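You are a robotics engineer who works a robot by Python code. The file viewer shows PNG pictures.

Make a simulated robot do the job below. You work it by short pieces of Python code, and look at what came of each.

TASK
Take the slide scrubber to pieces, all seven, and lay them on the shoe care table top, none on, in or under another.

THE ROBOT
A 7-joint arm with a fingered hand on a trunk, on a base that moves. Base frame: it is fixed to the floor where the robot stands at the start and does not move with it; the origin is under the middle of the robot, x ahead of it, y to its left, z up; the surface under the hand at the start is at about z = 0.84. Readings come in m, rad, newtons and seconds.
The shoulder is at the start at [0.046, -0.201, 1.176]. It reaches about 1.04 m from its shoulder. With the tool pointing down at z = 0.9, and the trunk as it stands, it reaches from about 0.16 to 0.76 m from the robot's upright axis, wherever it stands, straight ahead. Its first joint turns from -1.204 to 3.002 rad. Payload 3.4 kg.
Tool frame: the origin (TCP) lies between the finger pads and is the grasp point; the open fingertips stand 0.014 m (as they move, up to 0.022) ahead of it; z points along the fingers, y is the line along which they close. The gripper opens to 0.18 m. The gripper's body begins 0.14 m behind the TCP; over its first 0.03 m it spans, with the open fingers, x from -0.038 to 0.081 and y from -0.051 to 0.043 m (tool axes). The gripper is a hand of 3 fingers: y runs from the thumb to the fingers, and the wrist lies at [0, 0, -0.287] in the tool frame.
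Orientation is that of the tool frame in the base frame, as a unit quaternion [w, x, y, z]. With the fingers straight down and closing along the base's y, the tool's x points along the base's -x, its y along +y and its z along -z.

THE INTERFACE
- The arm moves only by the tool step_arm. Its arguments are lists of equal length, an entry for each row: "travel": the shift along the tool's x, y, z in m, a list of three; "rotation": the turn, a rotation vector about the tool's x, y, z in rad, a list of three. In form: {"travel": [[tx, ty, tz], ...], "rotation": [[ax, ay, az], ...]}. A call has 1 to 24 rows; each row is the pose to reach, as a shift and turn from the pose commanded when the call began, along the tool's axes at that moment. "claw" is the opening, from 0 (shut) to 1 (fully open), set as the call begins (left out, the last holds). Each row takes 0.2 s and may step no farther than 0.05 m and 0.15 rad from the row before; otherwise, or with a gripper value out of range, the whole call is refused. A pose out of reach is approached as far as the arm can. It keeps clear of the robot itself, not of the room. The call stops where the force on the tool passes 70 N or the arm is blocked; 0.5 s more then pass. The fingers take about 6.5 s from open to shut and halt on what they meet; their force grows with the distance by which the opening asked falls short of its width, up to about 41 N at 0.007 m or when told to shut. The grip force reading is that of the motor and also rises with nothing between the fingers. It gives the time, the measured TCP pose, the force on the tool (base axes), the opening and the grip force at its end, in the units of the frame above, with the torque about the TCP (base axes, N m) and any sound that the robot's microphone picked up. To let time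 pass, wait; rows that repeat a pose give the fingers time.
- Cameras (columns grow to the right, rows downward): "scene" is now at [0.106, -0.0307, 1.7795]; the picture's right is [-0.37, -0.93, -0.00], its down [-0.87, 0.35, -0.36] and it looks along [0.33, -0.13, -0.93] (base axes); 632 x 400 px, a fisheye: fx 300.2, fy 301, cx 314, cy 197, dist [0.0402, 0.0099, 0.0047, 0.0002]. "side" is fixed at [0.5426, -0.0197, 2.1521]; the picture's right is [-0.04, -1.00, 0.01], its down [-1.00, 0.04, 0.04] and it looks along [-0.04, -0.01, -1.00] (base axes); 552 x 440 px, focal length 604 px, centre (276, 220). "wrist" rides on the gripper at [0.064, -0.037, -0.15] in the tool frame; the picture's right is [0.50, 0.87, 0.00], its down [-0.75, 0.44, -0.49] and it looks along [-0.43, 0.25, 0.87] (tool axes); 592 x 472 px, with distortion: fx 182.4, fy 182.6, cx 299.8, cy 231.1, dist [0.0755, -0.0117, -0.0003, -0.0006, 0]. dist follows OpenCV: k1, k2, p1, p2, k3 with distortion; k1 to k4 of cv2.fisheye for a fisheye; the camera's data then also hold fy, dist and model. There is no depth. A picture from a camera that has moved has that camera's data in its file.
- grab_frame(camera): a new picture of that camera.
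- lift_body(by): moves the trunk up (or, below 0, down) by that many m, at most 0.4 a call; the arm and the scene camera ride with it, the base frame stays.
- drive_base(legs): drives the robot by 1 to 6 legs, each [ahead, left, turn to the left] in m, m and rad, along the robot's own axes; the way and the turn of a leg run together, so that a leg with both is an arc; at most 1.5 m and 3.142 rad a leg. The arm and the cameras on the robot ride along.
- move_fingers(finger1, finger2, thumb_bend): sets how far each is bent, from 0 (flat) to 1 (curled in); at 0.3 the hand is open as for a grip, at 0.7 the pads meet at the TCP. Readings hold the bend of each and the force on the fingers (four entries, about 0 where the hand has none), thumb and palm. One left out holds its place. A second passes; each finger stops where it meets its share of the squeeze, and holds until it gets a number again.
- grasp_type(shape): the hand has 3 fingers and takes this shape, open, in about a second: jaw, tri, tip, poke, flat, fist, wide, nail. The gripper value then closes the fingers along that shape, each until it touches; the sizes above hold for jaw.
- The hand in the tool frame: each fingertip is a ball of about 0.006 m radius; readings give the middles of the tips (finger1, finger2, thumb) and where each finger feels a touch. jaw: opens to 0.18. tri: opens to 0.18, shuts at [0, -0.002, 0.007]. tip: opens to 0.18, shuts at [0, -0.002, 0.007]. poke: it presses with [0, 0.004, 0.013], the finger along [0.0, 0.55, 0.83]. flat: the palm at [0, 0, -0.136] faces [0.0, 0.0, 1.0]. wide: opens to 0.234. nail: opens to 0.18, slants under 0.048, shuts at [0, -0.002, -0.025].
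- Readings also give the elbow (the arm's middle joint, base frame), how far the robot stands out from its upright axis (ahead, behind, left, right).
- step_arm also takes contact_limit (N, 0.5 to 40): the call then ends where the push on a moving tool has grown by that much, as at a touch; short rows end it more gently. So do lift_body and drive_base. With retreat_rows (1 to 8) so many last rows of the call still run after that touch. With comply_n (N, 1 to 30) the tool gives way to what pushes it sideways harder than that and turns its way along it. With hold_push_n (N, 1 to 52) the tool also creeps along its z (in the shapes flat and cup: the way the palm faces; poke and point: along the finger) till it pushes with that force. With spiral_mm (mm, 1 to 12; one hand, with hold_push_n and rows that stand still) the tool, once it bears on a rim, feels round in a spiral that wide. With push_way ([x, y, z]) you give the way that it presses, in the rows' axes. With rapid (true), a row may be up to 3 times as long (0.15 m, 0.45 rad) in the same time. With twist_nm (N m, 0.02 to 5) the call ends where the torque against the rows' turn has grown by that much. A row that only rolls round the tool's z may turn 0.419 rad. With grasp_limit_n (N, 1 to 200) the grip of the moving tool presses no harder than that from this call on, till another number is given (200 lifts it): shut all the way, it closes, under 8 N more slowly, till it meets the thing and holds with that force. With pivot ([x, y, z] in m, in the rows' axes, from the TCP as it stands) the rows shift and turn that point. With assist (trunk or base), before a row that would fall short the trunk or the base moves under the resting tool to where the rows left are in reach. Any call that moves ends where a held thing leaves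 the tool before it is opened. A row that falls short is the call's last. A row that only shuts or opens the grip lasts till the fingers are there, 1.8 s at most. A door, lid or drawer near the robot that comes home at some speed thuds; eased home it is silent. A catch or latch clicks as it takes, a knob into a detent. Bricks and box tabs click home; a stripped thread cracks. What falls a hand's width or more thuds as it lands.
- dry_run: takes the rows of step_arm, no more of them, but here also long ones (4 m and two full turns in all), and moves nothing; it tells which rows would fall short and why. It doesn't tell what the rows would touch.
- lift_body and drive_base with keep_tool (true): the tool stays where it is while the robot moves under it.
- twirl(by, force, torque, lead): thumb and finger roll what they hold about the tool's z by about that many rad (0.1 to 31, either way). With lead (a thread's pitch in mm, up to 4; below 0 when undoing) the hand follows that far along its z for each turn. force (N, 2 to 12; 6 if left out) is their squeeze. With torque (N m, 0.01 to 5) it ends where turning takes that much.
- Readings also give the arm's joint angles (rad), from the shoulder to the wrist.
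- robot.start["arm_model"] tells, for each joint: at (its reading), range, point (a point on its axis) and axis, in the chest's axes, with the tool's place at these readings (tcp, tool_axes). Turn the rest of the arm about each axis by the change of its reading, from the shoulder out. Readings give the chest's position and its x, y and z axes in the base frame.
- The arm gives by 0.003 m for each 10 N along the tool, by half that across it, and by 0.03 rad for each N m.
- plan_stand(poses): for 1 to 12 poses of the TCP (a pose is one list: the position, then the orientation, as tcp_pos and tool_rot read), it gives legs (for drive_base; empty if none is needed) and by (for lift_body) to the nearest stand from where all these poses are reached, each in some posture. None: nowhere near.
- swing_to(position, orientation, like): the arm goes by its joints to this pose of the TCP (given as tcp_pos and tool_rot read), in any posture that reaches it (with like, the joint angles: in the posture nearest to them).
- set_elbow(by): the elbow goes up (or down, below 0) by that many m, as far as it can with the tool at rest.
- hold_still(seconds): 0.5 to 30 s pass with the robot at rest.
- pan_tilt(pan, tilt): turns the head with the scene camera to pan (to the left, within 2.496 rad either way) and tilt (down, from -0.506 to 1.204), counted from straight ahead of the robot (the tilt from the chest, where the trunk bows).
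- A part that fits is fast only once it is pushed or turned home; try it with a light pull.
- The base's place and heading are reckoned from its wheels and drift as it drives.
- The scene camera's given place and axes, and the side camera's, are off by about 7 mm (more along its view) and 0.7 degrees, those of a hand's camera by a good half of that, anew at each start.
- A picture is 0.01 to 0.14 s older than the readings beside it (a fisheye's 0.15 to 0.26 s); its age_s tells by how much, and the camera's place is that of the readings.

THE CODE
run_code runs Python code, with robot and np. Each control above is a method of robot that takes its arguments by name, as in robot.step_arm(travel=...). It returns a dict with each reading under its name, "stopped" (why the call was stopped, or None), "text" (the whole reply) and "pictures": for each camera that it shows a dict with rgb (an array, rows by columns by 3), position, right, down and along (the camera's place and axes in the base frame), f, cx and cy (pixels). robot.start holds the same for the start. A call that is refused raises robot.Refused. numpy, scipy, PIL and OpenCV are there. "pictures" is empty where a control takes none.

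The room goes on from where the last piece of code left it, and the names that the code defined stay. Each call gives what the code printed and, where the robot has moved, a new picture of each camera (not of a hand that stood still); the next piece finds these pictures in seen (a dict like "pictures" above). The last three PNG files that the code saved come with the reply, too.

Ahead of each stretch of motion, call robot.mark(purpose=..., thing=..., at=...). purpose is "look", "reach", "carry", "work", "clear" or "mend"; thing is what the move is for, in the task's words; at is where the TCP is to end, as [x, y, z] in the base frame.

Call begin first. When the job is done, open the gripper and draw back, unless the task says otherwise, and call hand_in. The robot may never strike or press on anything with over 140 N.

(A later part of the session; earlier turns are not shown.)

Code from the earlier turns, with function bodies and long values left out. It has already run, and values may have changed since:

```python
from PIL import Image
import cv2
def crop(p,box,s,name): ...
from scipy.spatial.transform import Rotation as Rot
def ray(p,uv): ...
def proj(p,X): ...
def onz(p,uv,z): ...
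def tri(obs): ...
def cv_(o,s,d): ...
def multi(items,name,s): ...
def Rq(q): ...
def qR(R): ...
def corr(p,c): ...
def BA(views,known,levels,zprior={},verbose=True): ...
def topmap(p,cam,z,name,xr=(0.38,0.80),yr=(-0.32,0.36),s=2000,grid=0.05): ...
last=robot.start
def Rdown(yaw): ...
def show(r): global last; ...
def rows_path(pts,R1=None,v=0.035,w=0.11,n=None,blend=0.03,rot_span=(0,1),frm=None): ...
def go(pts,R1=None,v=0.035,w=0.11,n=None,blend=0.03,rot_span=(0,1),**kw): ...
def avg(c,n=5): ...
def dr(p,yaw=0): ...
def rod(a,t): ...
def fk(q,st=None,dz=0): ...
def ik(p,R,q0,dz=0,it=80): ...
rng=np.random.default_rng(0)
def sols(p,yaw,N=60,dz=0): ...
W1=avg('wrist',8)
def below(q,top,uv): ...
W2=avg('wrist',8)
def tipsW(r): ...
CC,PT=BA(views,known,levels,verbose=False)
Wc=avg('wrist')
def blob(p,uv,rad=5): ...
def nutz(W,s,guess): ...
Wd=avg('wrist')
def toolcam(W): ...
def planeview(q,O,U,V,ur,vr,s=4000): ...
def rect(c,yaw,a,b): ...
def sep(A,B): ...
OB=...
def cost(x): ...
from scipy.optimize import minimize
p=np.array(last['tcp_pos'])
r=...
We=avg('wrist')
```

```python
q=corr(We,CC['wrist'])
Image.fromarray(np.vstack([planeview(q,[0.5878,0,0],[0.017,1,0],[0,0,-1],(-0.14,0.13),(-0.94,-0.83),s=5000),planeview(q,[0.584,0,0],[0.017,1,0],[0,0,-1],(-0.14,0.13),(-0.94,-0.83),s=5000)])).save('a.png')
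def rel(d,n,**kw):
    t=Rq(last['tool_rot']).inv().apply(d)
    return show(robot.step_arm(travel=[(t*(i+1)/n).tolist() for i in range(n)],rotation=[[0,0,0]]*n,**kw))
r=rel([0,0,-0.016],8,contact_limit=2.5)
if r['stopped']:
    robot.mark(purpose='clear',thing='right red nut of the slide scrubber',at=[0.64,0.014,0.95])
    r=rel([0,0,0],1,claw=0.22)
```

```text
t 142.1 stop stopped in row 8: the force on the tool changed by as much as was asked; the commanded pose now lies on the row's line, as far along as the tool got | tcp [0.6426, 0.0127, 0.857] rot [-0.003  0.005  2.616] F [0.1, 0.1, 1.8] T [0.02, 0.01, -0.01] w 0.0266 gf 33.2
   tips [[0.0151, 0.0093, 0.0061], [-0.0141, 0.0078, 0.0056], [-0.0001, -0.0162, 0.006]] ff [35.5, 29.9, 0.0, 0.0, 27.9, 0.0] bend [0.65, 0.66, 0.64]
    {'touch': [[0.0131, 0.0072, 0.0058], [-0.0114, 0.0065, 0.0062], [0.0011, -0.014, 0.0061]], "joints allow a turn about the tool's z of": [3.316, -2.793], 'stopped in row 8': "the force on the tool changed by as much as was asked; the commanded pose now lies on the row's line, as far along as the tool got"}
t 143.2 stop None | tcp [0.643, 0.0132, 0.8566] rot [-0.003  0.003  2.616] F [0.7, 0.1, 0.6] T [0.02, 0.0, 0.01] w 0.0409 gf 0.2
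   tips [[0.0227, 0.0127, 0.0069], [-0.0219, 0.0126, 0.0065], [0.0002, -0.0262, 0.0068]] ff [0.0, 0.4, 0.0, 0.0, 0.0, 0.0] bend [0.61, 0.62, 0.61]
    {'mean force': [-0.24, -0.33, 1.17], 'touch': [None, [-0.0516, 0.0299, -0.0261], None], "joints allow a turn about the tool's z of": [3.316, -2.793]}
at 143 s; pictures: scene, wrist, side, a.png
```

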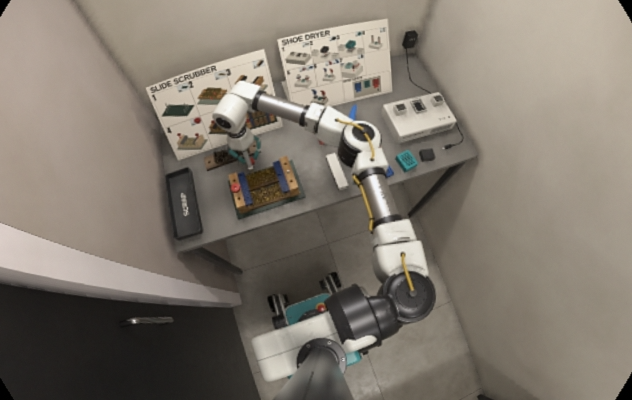

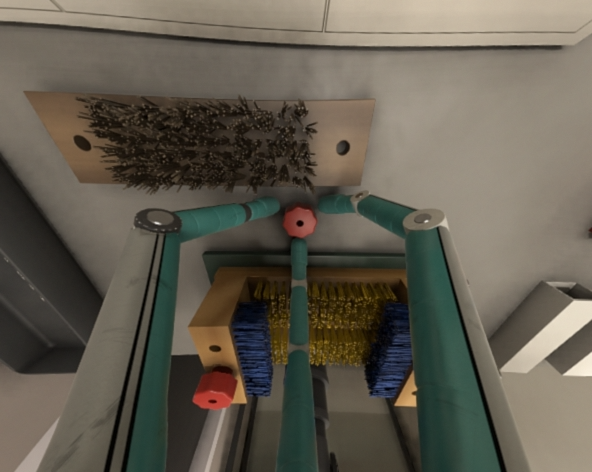

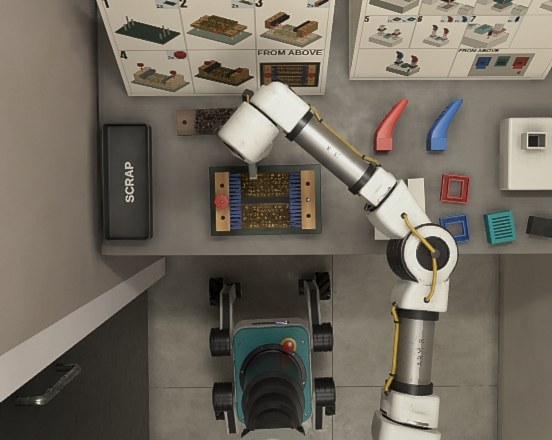

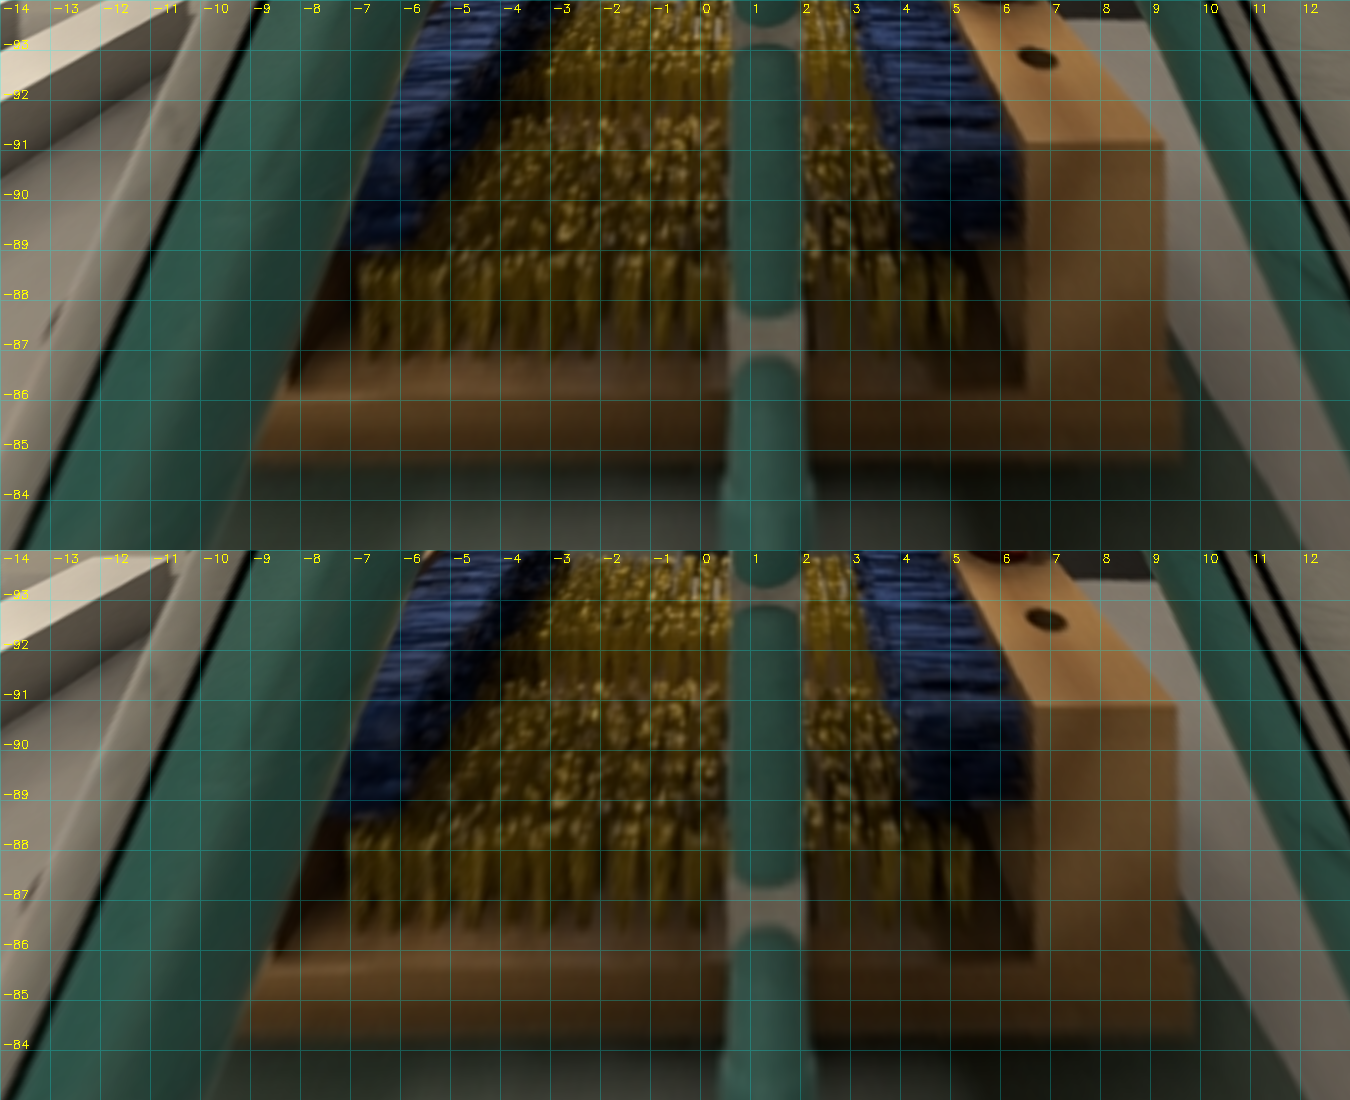

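```python
Wf=avg('wrist');Sf=avg('scene');Tf=avg('side')
multi([(Sf,(215,125,295,205)),(Tf,(215,135,295,215))],'a.png',9)
tc=toolcam(Wf)
Image.fromarray(np.hstack([planeview(tc,[0,0,0],U,[0,0,1],(0,0.12),(-0.1,0.025),5000) for U in ([0,-1,0],[.866,.5,0])])).save('b.png')
print(np.array(last['tcp_pos'])+Rq(last['tool_rot']).apply(last['touch'][1]))
g=robot.grab_frame(camera='side');print(g['text'])
```

```text
[0.5833 0.0133 0.8826]
taken
at 143 s; pictures: a.png, b.png
```

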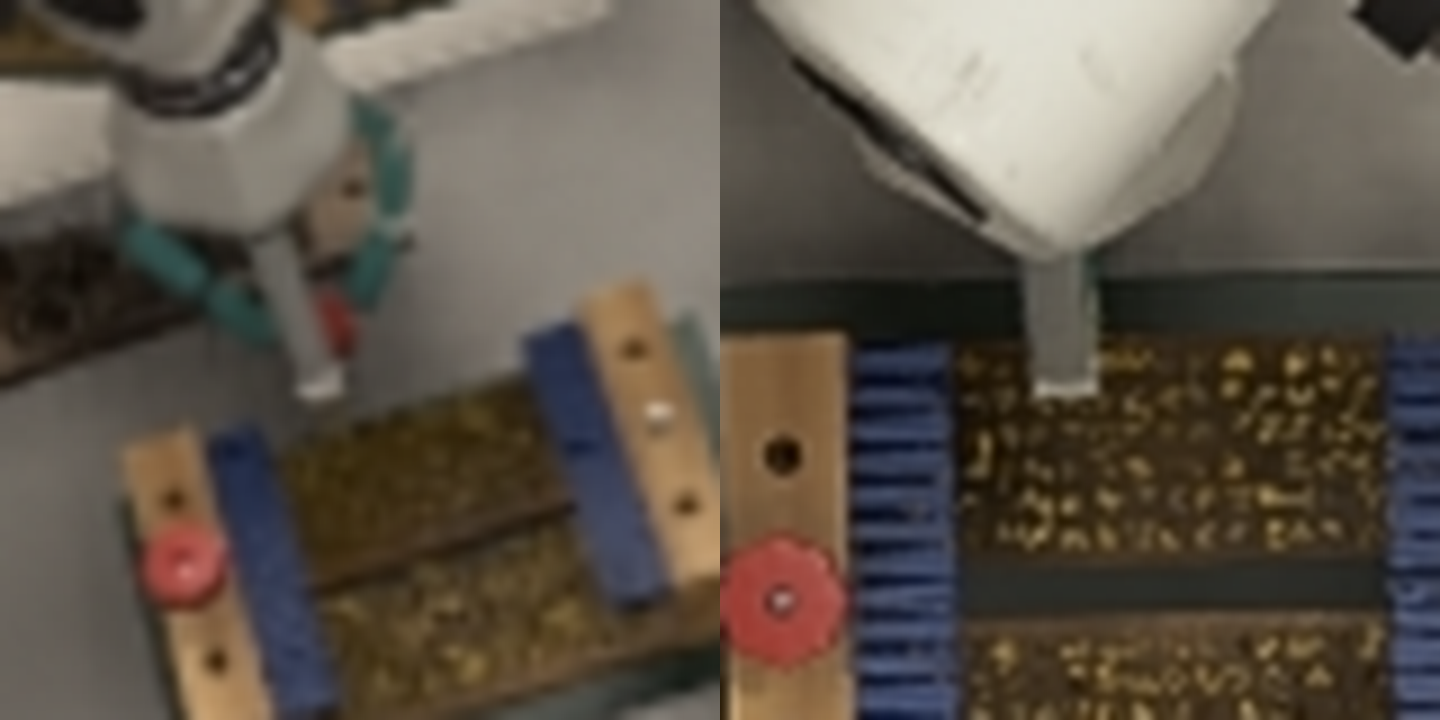

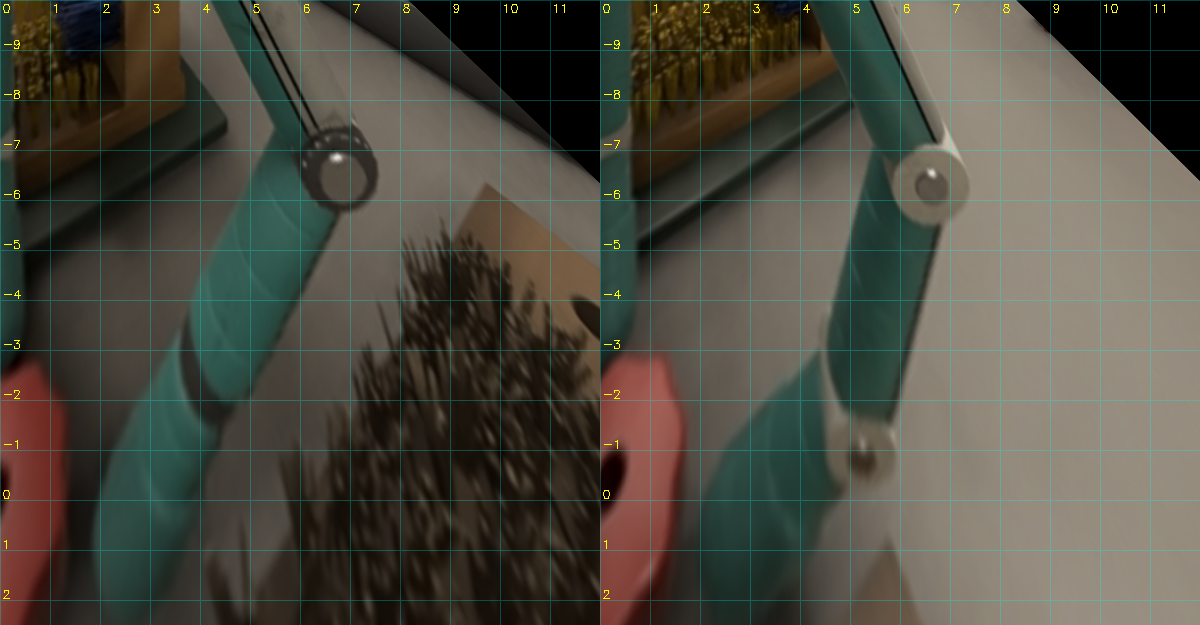

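```python
from scipy.interpolate import PchipInterpolator
cmd=dict(p=np.array(last['tcp_pos']),R=Rq(last['tool_rot']))
def sync(): cmd['p']=np.array(last['tcp_pos']);cmd['R']=Rq(last['tool_rot'])
def keyrows(keys,R1=None,span=None):
    R0=cmd['R'];p0=cmd['p'];R1=R0 if R1 is None else R1
    ts=[0]+[k for k,_ in keys];Ps=[p0]+[np.array([p0[i] if v is None else v for i,v in enumerate(p)]) for _,p in keys];n=ts[-1]
    f=PchipInterpolator([-1]+ts+[n+1],np.array([Ps[0]]+Ps+[Ps[-1]]));Pp=f(np.arange(1,n+1))
    a,b=span or (0,n);t=np.arange(n)+.5;vel=np.clip(np.minimum(t-a,b-t)/2.5,0,1);u=np.cumsum(vel)/vel.sum()
    rv=(R0.inv()*R1).as_rotvec()
    return dict(travel=R0.inv().apply(Pp-p0).tolist(),rotation=(u[:,None]*rv).tolist()),Pp,[R0*Rot.from_rotvec(x*rv) for x in u]
def mv(keys,R1=None,span=None,check=True,**kw):
    rows,Pp,Rs=keyrows(keys,R1,span)
    if check:
        t=robot.dry_run(**rows)['text']
        if not t.startswith('every'): raise Exception(t)
    r=show(robot.step_arm(**rows,**kw))
    if r['stopped']: cmd['p']=np.array(r['tcp_pos']);cmd['R']=Rs[-1] if R1 is None else Rq(r['tool_rot'])
    else: cmd['p']=Pp[-1];cmd['R']=Rs[-1]
    return r
robot.mark(purpose='reach',thing='left red nut of the slide scrubber',at=[0.5285,0.0803,0.932])
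r=mv([(5,[0.643,0.014,0.95]),(11,[0.59,0.045,0.975]),(20,[0.5285,0.0803,0.965]),(24,[0.5285,0.0803,0.953])],Rdown(0.1),span=(3,24))
print(r['joint angles'])
Wg=avg('wrist');crop(Wg,(200,120,400,320),5,'a.png');nutz(Wg,'L',0.931)
```

```text
t 148.6 stop None | tcp [0.5275, 0.0806, 0.9541] rot [0.006 0.002 0.106] F [0.5, -0.1, -0.6] T [0.04, 0.01, 0.04] w 0.0409 gf 0.1
   tips [[0.0227, 0.0127, 0.0069], [-0.0219, 0.0126, 0.0065], [0.0002, -0.0262, 0.0068]] ff [0.0, 0.0, 0.0, 0.0, 0.0, 0.0] bend [0.61, 0.62, 0.61]
    {"joints allow a turn about the tool's z of": [0.349, -5.585]}
[1.674, 0.229, -1.408, 1.429, -1.58, 1.733, 2.665]
axis [0.5294 0.0803 0.9118] spacing 0.06613529304986597 yaw -0.019566272529436345 nut top (np.float64(0.9315), np.float64(0.03393696688328151)) (np.float64(296.3893634329876), np.float64(213.4494610534879))
at 149 s; pictures: scene, wrist, side, a.png
```

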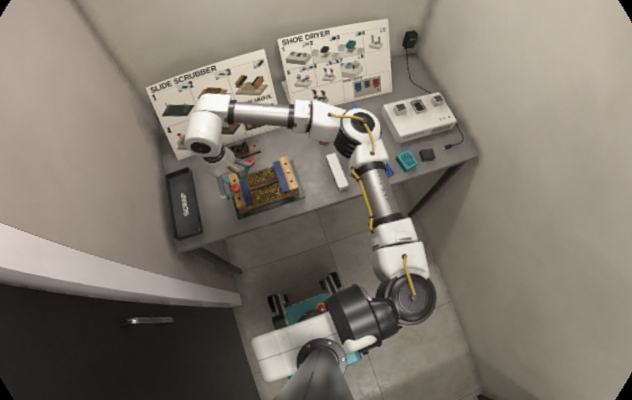

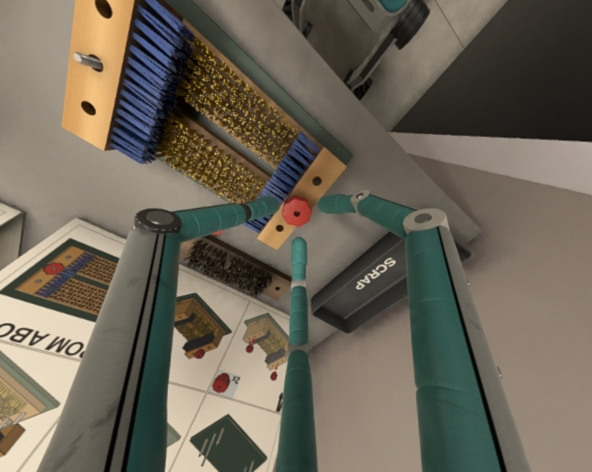

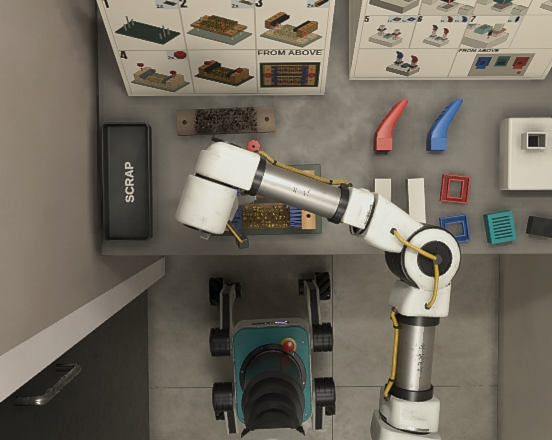

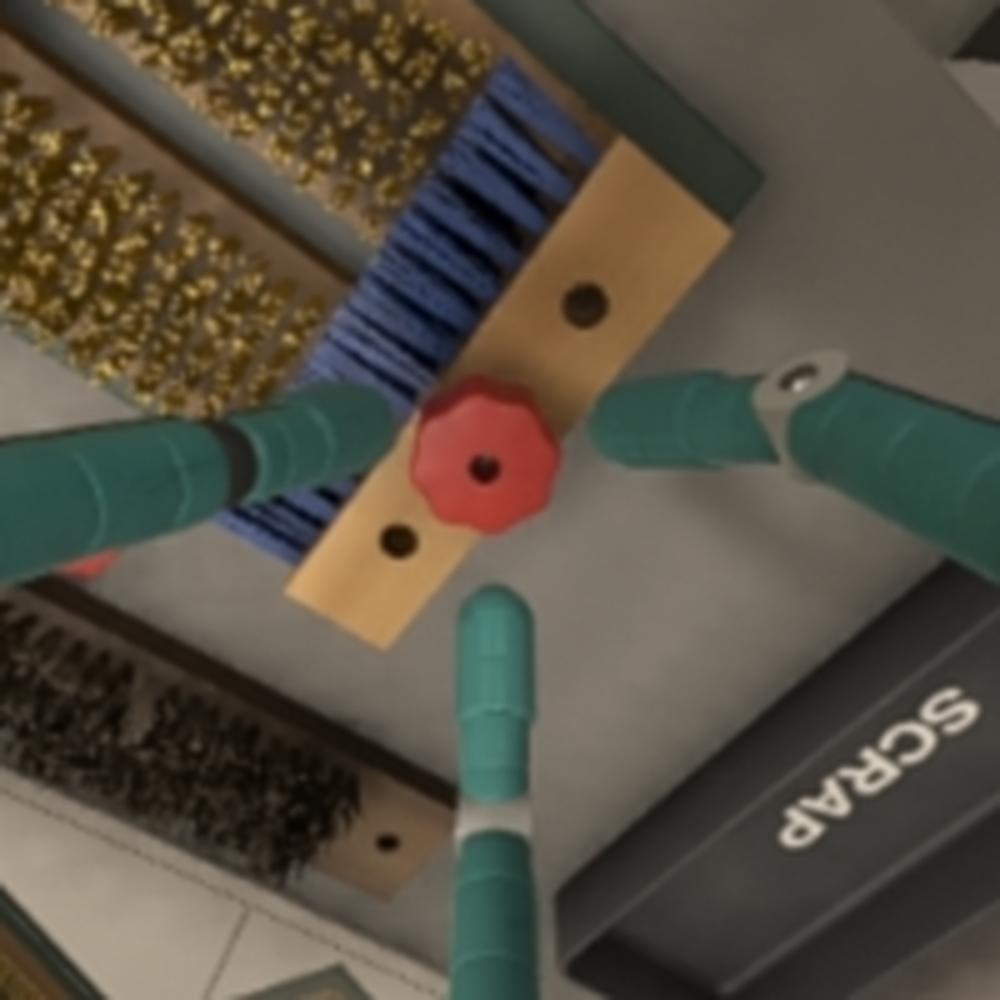

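```python
r=mv([(5,[0.5293,0.0803,0.9318])],contact_limit=6)
if r['stopped'] is None:
    robot.mark(purpose='work',thing='left red nut of the slide scrubber',at=[0.5293,0.0803,0.941])
    r=show(robot.twirl(by=-31,force=8,lead=-1.0));sync()
Wh=avg('wrist');crop(Wh,(200,120,400,320),5,'a.png');nutz(Wh,'L',r['tcp_pos'][2])
```

```text
t 150.0 stop None | tcp [0.5271, 0.0817, 0.9323] rot [0.006 0.002 0.104] F [-0.6, -0.4, -0.8] T [0.02, 0.0, 0.02] w 0.0409 gf 0.1
   tips [[0.0227, 0.0127, 0.0069], [-0.0219, 0.0126, 0.0065], [0.0002, -0.0262, 0.0068]] ff [0.0, 0.0, 0.1, 0.1, 0.0, 0.0] bend [0.61, 0.62, 0.61]
    {"joints allow a turn about the tool's z of": [0.349, -5.585]}
t 222.1 stop None | tcp [0.5298, 0.0797, 0.9356] rot [-0.004  0.01  -0.949] F [0.2, -0.2, 0.6] T [-0.02, 0.01, -0.01] w 0.0394 gf 0.2
   tips [[0.0221, 0.0127, 0.0072], [-0.0219, 0.0126, 0.0065], [0.0002, -0.0262, 0.0068]] ff [0.1, 0.0, 0.0, 0.1, 0.0, 0.0] bend [0.61, 0.62, 0.61]
    {'mean force': [-0.09, -0.07, 0.0], 'fingers rolled': -20.944, 'strokes': 7}
axis [0.5295 0.0778 0.9118] spacing 0.0658471805181411 yaw -0.08884541923442703 nut top (np.float64(0.9322999999999999), np.float64(2.6083840151543494)) (np.float64(297.64517229614466), np.float64(222.7297850562948))
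at 222 s; pictures: scene, wrist, side, a.png
```

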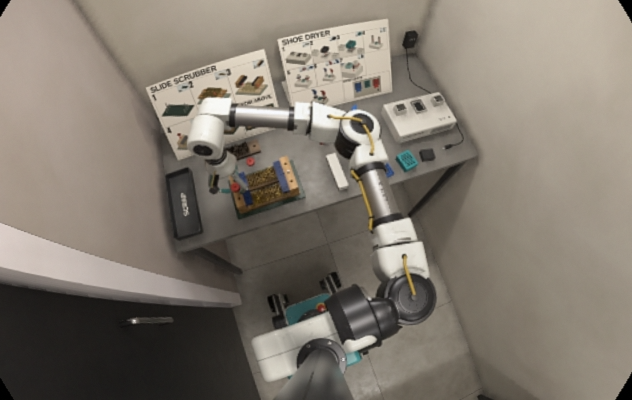

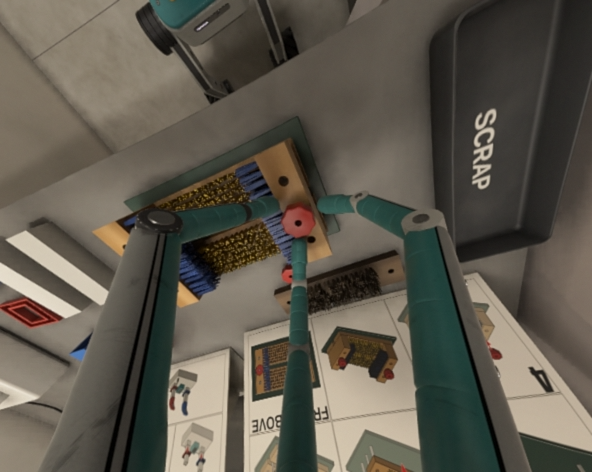

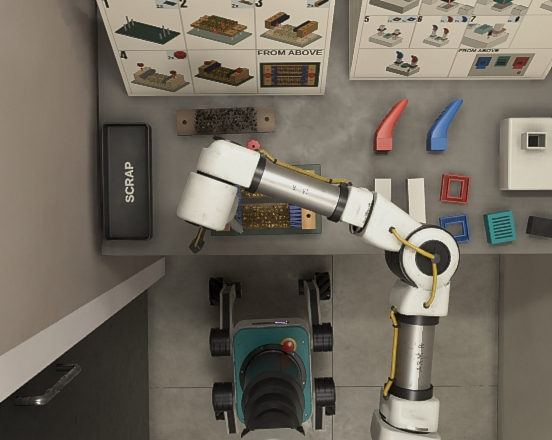

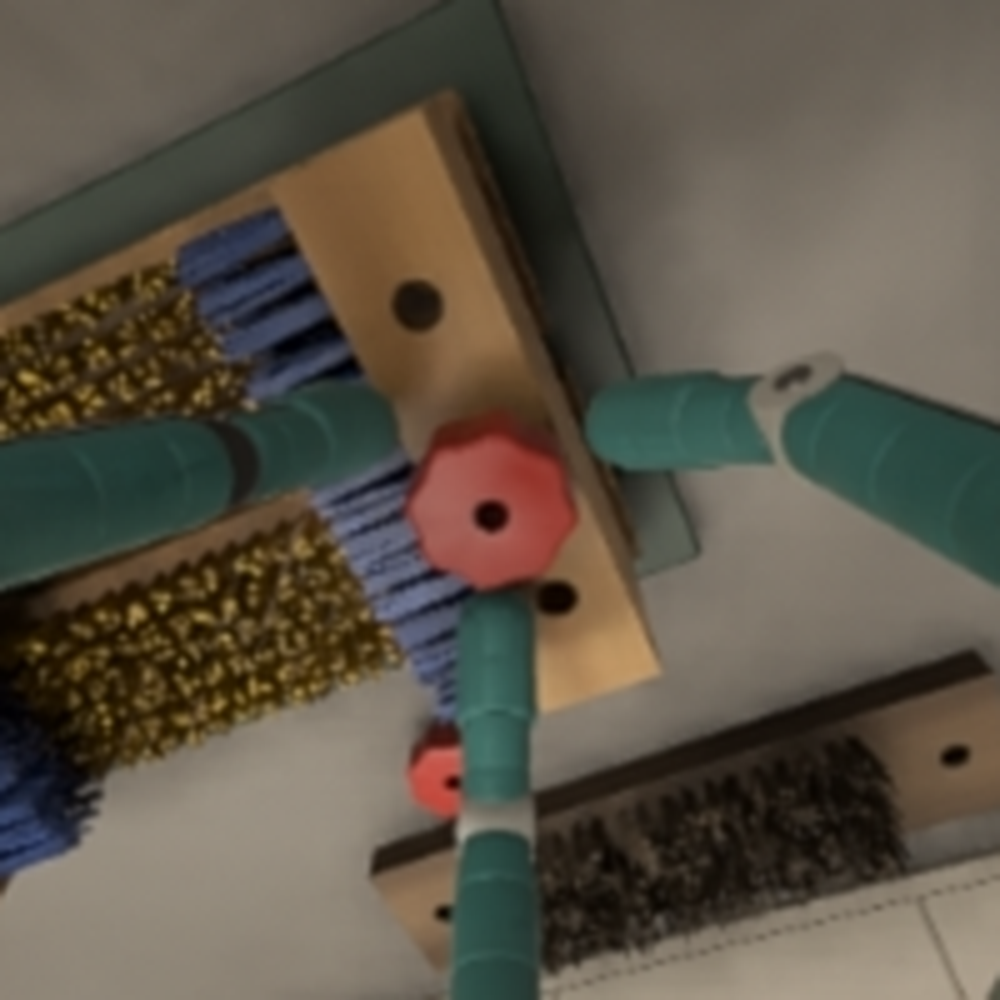

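```python
r=show(robot.twirl(by=-31,force=7,lead=-1.0));sync();print(r['joint angles'])
Wi=avg('wrist');crop(Wi,(200,120,400,320),5,'a.png')
```

```text
t 262.1 stop it has come off its thread and is still held | tcp [0.5312, 0.0797, 0.9402] rot [-0.01   0.017 -0.954] F [-0.5, 0.2, -0.7] T [0.01, 0.01, -0.01] w 0.0286 gf 7.6
   tips [[0.0143, 0.0094, 0.0055], [-0.0156, 0.009, 0.0055], [-0.0005, -0.0187, 0.0058]] ff [5.7, 5.5, 0.0, 0.0, 6.0, 0.0] bend [0.65, 0.65, 0.63]
    {'touch': [[0.0125, 0.007, 0.0068], [-0.0115, 0.0065, 0.0062], [-0.0008, -0.0154, 0.0054]], 'fingers rolled': -9.425, 'strokes': 4}
[1.669, 0.225, -1.438, 1.407, -1.574, 1.716, -2.574]
at 262 s; pictures: scene, wrist, side, a.png
```

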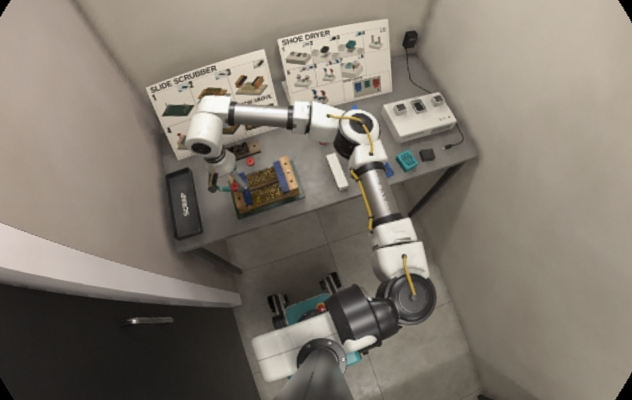

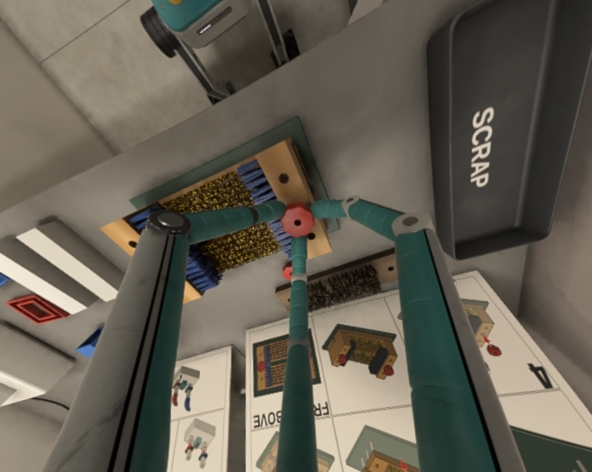

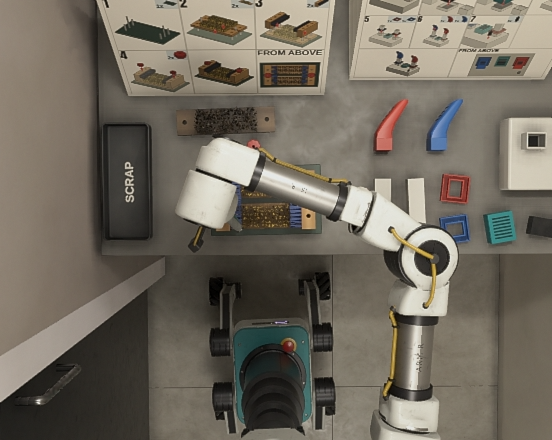

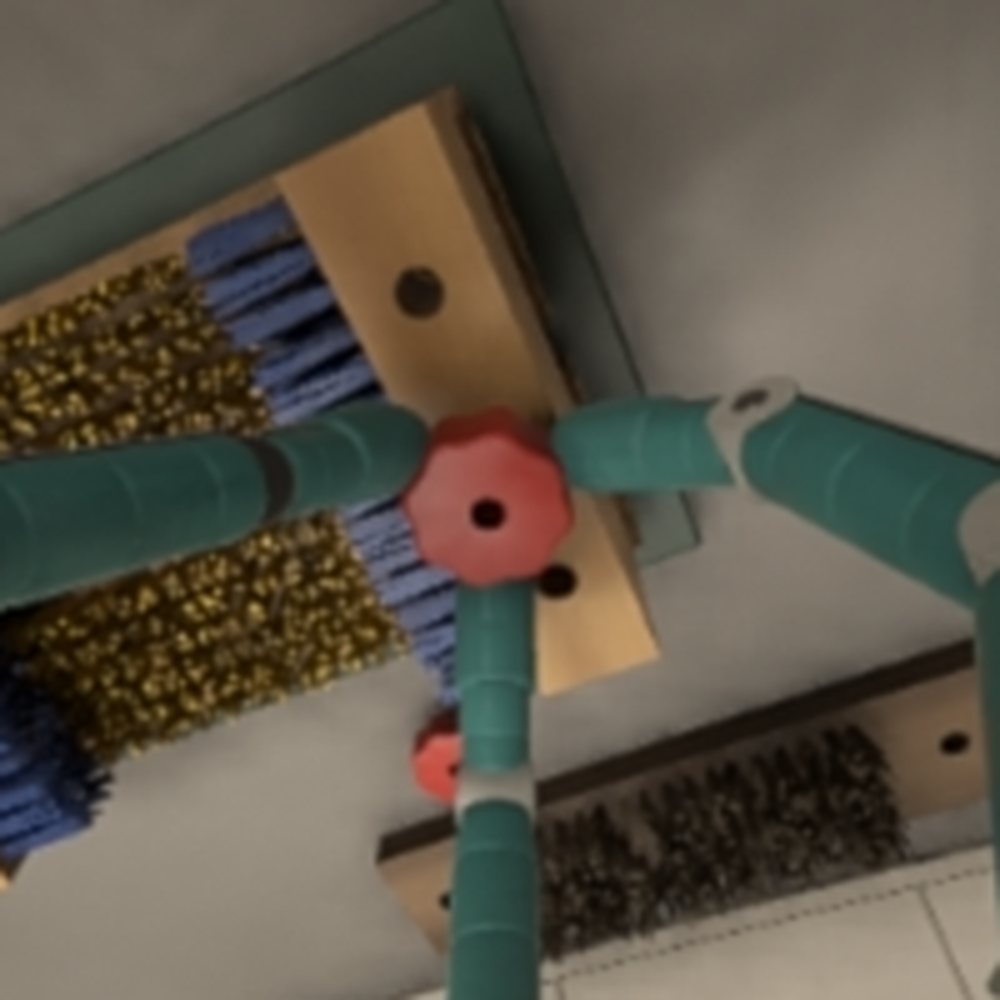

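```python
robot.mark(purpose='carry',thing='left red nut of the slide scrubber',at=[0.638,0.111,0.857])
r=mv([(4,[None,None,0.962]),(8,[0.585,0.096,0.968]),(12,[0.638,0.111,0.94]),(17,[0.638,0.111,0.866])],Rdown(-np.pi/2),span=(4,12),grasp_limit_n=14)
if r['stopped'] is None and r['width']>0.02:
    r=rel([0,0,-0.015],7,contact_limit=2.5);sync()
    if r['stopped'] and r['tcp_pos'][2]<0.8605:
        robot.mark(purpose='clear',thing='left red nut of the slide scrubber',at=[0.638,0.111,0.95])
        r=rel([0,0,0],1,claw=0.22)
Wj=avg('wrist');crop(Wj,(200,120,400,320),5,'a.png')
bd=[(0.5,0.56),(-0.2,-0.16),(-0.2,0.2),(0.62,0.73),(-0.16,-0.04),(-1.6,1.6),(0.64,0.73),(-0.23,-0.1),(-1.6,1.6)]
for seed in range(3):
    x0=[rng.uniform(*b) for b in bd];s_=minimize(cost,x0,method='L-BFGS-B',bounds=bd);print(s_.x.round(3),-s_.fun)
```

```text
t 266.1 stop None | tcp [0.6378, 0.1107, 0.8688] rot [ 0.009 -0.004 -1.568] F [0.3, -0.4, 0.3] T [0.0, 0.01, -0.02] w 0.0286 gf 13.7
   tips [[0.0137, 0.0091, 0.0061], [-0.0154, 0.0082, 0.0061], [-0.0005, -0.0187, 0.0058]] ff [11.7, 12.0, 0.1, 0.1, 13.5, 0.0] bend [0.65, 0.66, 0.63]
    {'touch': [[0.0118, 0.0056, 0.006], [-0.0117, 0.0059, 0.0058], [-0.0006, -0.0148, 0.0061]], "joints allow a turn about the tool's z of": [5.236, -0.698]}
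t 268.2 stop stopped in row 7: the force on the tool changed by as much as was asked; the commanded pose now lies on the row's line, as far along as the tool got | tcp [0.637, 0.1112, 0.857] rot [ 0.004 -0.004 -1.568] F [0.3, -0.7, 1.2] T [-0.01, -0.02, 0.0] w 0.0286 gf 14.1
   tips [[0.015, 0.0077, 0.0053], [-0.0141, 0.0088, 0.0064], [-0.0005, -0.0187, 0.0058]] ff [12.5, 11.4, 0.0, 0.0, 13.7, 0.0] bend [0.65, 0.66, 0.63]
    {'touch': [[0.0124, 0.0058, 0.0057], [-0.0127, 0.0062, 0.0065], [0.0001, -0.0147, 0.0067]], "joints allow a turn about the tool's z of": [5.236, -0.698], 'stopped in row 7': "the force on the tool changed by as much as was asked; the commanded pose now lies on the row's line, as far along as the tool got"}
t 269.5 stop None | tcp [0.6372, 0.1109, 0.8567] rot [ 0.004 -0.004 -1.568] F [0.7, -0.9, 0.3] T [0.04, 0.02, -0.01] w 0.0381 gf 0.1
   tips [[0.0218, 0.0119, 0.0075], [-0.0222, 0.0127, 0.0068], [-0.0002, -0.0247, 0.0068]] ff [0.0, 0.0, 0.1, 0.0, 0.6, 0.0] bend [0.62, 0.62, 0.62]
    {'mean force': [-0.03, 0.05, 0.51], 'touch': [None, None, [-0.0018, -0.0327, 0.0073]], "joints allow a turn about the tool's z of": [5.236, -0.698]}
[ 0.518 -0.196 -0.2    0.716 -0.104  1.571  0.657 -0.176 -0.932] 0.003441820108804384
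[ 0.524 -0.179 -0.091  0.638 -0.055  1.571  0.708 -0.177 -0.299] 0.00812274377420557
[ 0.532 -0.182 -0.084  0.674 -0.098 -0.857  0.72  -0.206  0.896] 0.0037432276936399085
at 270 s; pictures: scene, wrist, side, a.png
```

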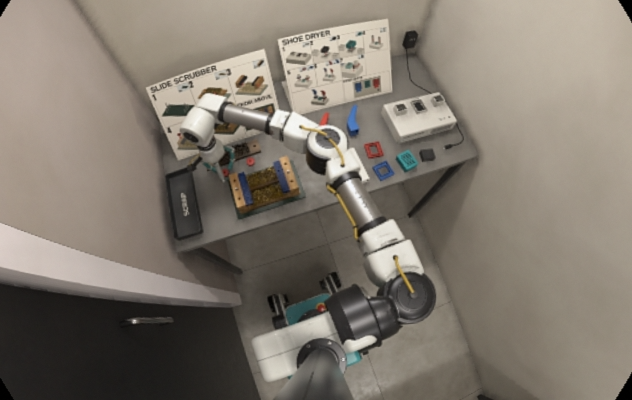

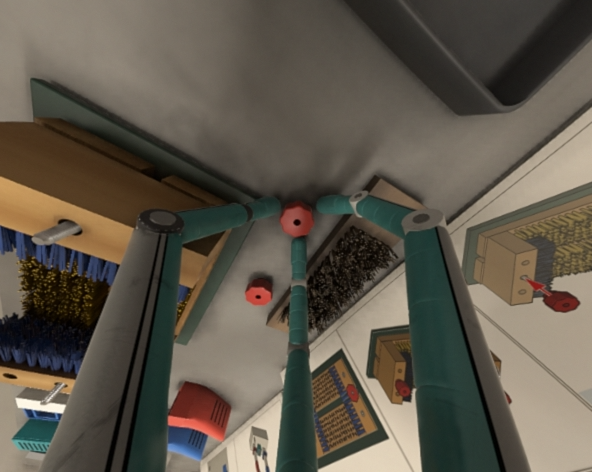

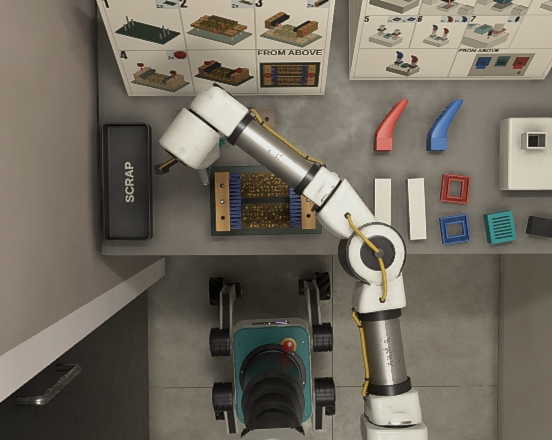

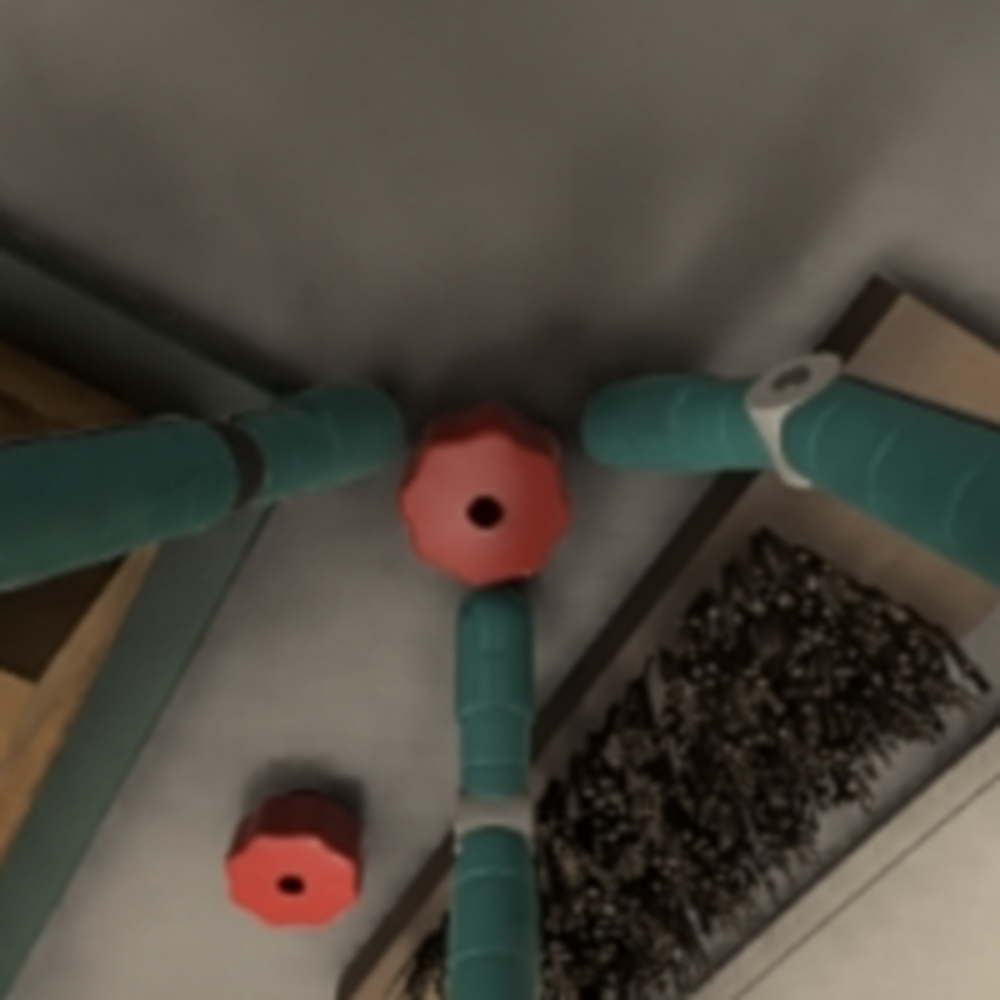

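```python
sync();YS=-0.0185
robot.mark(purpose='reach',thing='left side brush of the slide scrubber',at=[0.5284,0.056,0.906])
r=mv([(6,[0.637,0.111,0.95]),(11,[0.585,0.085,0.972]),(18,[0.5284,0.056,0.962])],Rdown(np.pi+YS),span=(4,18))
r=show(robot.grasp_type(shape='jaw'))
r=mv([(14,[0.5284,0.056,0.906])],claw=0.56,contact_limit=5)
Wk=avg('wrist');q=corr(Wk,CC['wrist'])
crop(Wk,(170,90,430,330),4.5,'a.png')
Image.fromarray(np.hstack([planeview(q,[0,0,z],[0,-1,0],[-1,0,0],(-0.13,0.0),(-0.61,-0.45),5000) for z in (0.9118,0.906)])).save('b.png');print(tipsW(r))
```

```text
t 273.6 stop None | tcp [0.5273, 0.0567, 0.9619] rot [ 0.006 -0.     3.122] F [0.0, 0.5, -0.1] T [0.01, 0.03, 0.0] w 0.0383 gf 0.1
   tips [[0.023, 0.0127, 0.0086], [-0.0222, 0.0127, 0.0068], [-0.0002, -0.0257, 0.0065]] ff [0.0, 0.1, 0.0, 0.1, 0.0, 0.1] bend [0.61, 0.62, 0.61]
    {"joints allow a turn about the tool's z of": [3.316, -2.618]}
t 274.5 stop None | tcp [0.5273, 0.0568, 0.9618] rot [ 0.006 -0.003  3.122] F [-0.2, -0.8, -0.5] T [-0.06, 0.01, 0.0] w 0.1784 gf 0.0
   tips [[0.0822, 0.0479, 0.0071], [-0.0836, 0.0483, 0.0073], [0.0, -0.0964, 0.0071]] ff [0.0, 0.1, 0.0, 0.0, 0.0, 0.0] bend [0.3, 0.3, 0.31]
t 279.7 stop None | tcp [0.5293, 0.0581, 0.9061] rot [ 0.006 -0.003  3.122] F [0.3, 0.2, -0.5] T [0.02, 0.0, 0.01] w 0.1005 gf 0.1
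   tips [[0.0493, 0.0285, 0.0069], [-0.0486, 0.0287, 0.0067], [0.0003, -0.0569, 0.0066]] ff [0.0, 0.1, 0.1, 0.1, 0.0, 0.0] bend [0.48, 0.48, 0.48]
    {"joints allow a turn about the tool's z of": [3.316, -2.618]}
[[0.578  0.0286 0.8989]
 [0.4801 0.0304 0.8995]
 [0.5307 0.115  0.8996]]
at 280 s; pictures: scene, wrist, side, a.png, b.png
```

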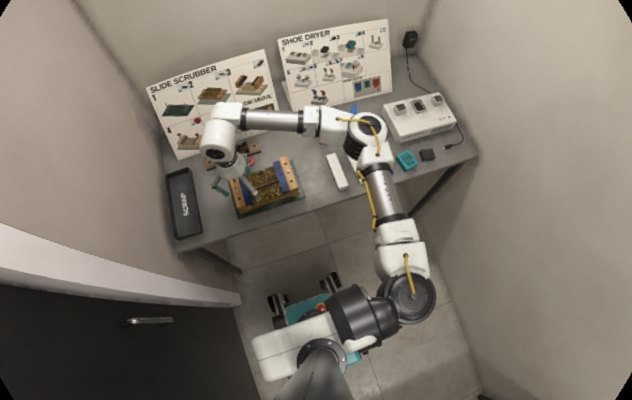

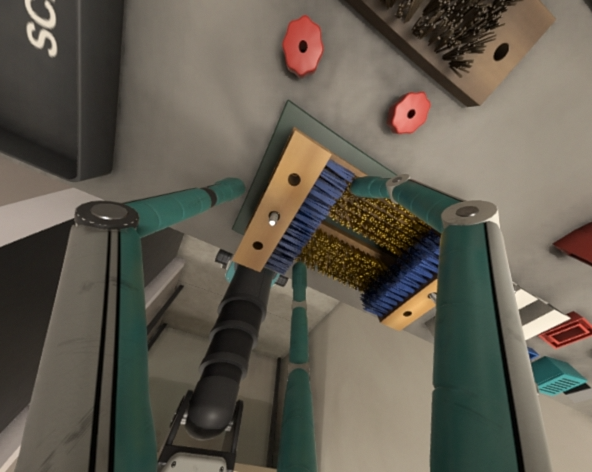

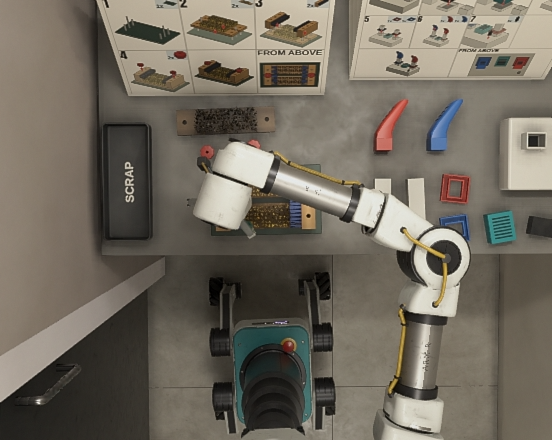

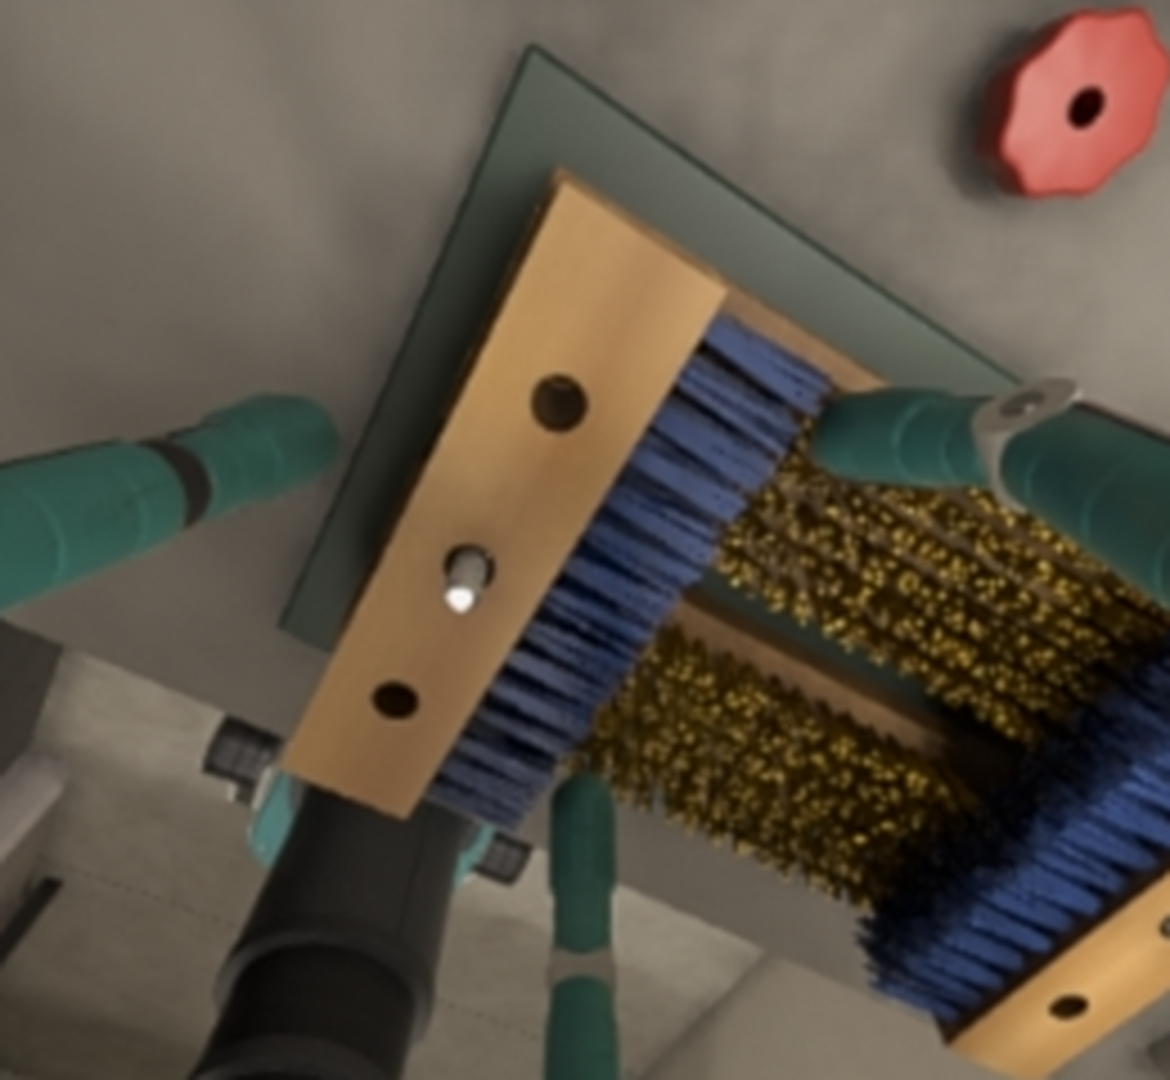

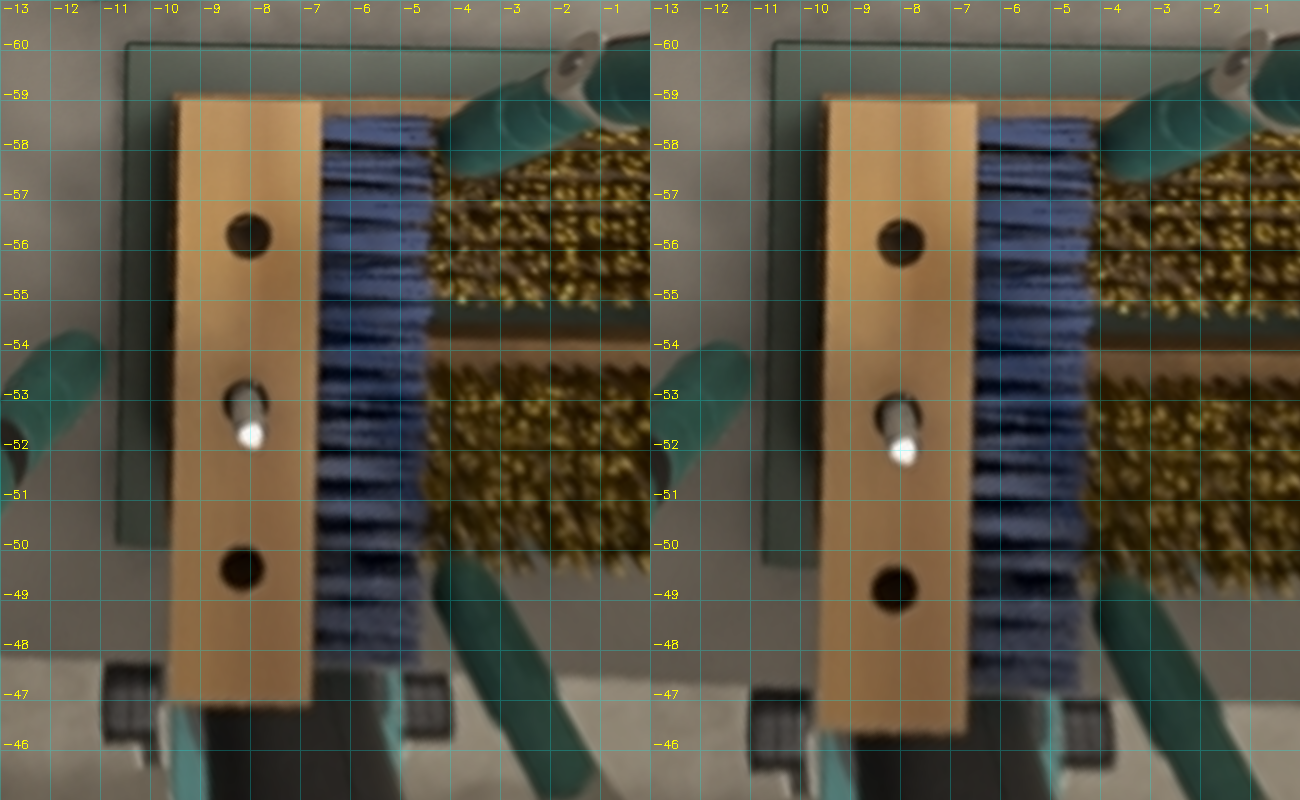

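```python
r=rel([0,0,0],1,claw=0.0,grasp_limit_n=16)
print(tipsW(r))
Wl=avg('wrist');q=corr(Wl,CC['wrist'])
Image.fromarray(np.hstack([planeview(corr(W,CC['wrist']),[0,0,0.9118],[0,-1,0],[-1,0,0],(-0.13,0.0),(-0.61,-0.45),5000) for W in (Wk,Wl)])).save('b.png')
```

```text
t 283.8 stop None | tcp [0.5297, 0.0573, 0.9058] rot [0.006 0.003 3.124] F [0.6, -4.9, -0.2] T [-0.05, 0.02, 0.07] w 0.0536 gf 16.5
   tips [[0.0087, 0.0159, 0.0051], [-0.0161, 0.0164, 0.0044], [0.0003, -0.0408, 0.0066]] ff [14.5, 10.7, 0.0, 0.0, 21.2, 0.0] bend [0.66, 0.63, 0.54]
    {'mean force': [0.25, -1.31, -0.09], 'touch': [[0.009, 0.0124, 0.0043], [-0.0159, 0.013, 0.0055], [0.0, -0.0376, 0.0073]], "joints allow a turn about the tool's z of": [3.316, -2.618]}
[[0.5381 0.0412 0.9007]
 [0.5133 0.0412 0.9015]
 [0.5307 0.0981 0.8991]]
at 284 s; pictures: scene, wrist, side, b.png
```

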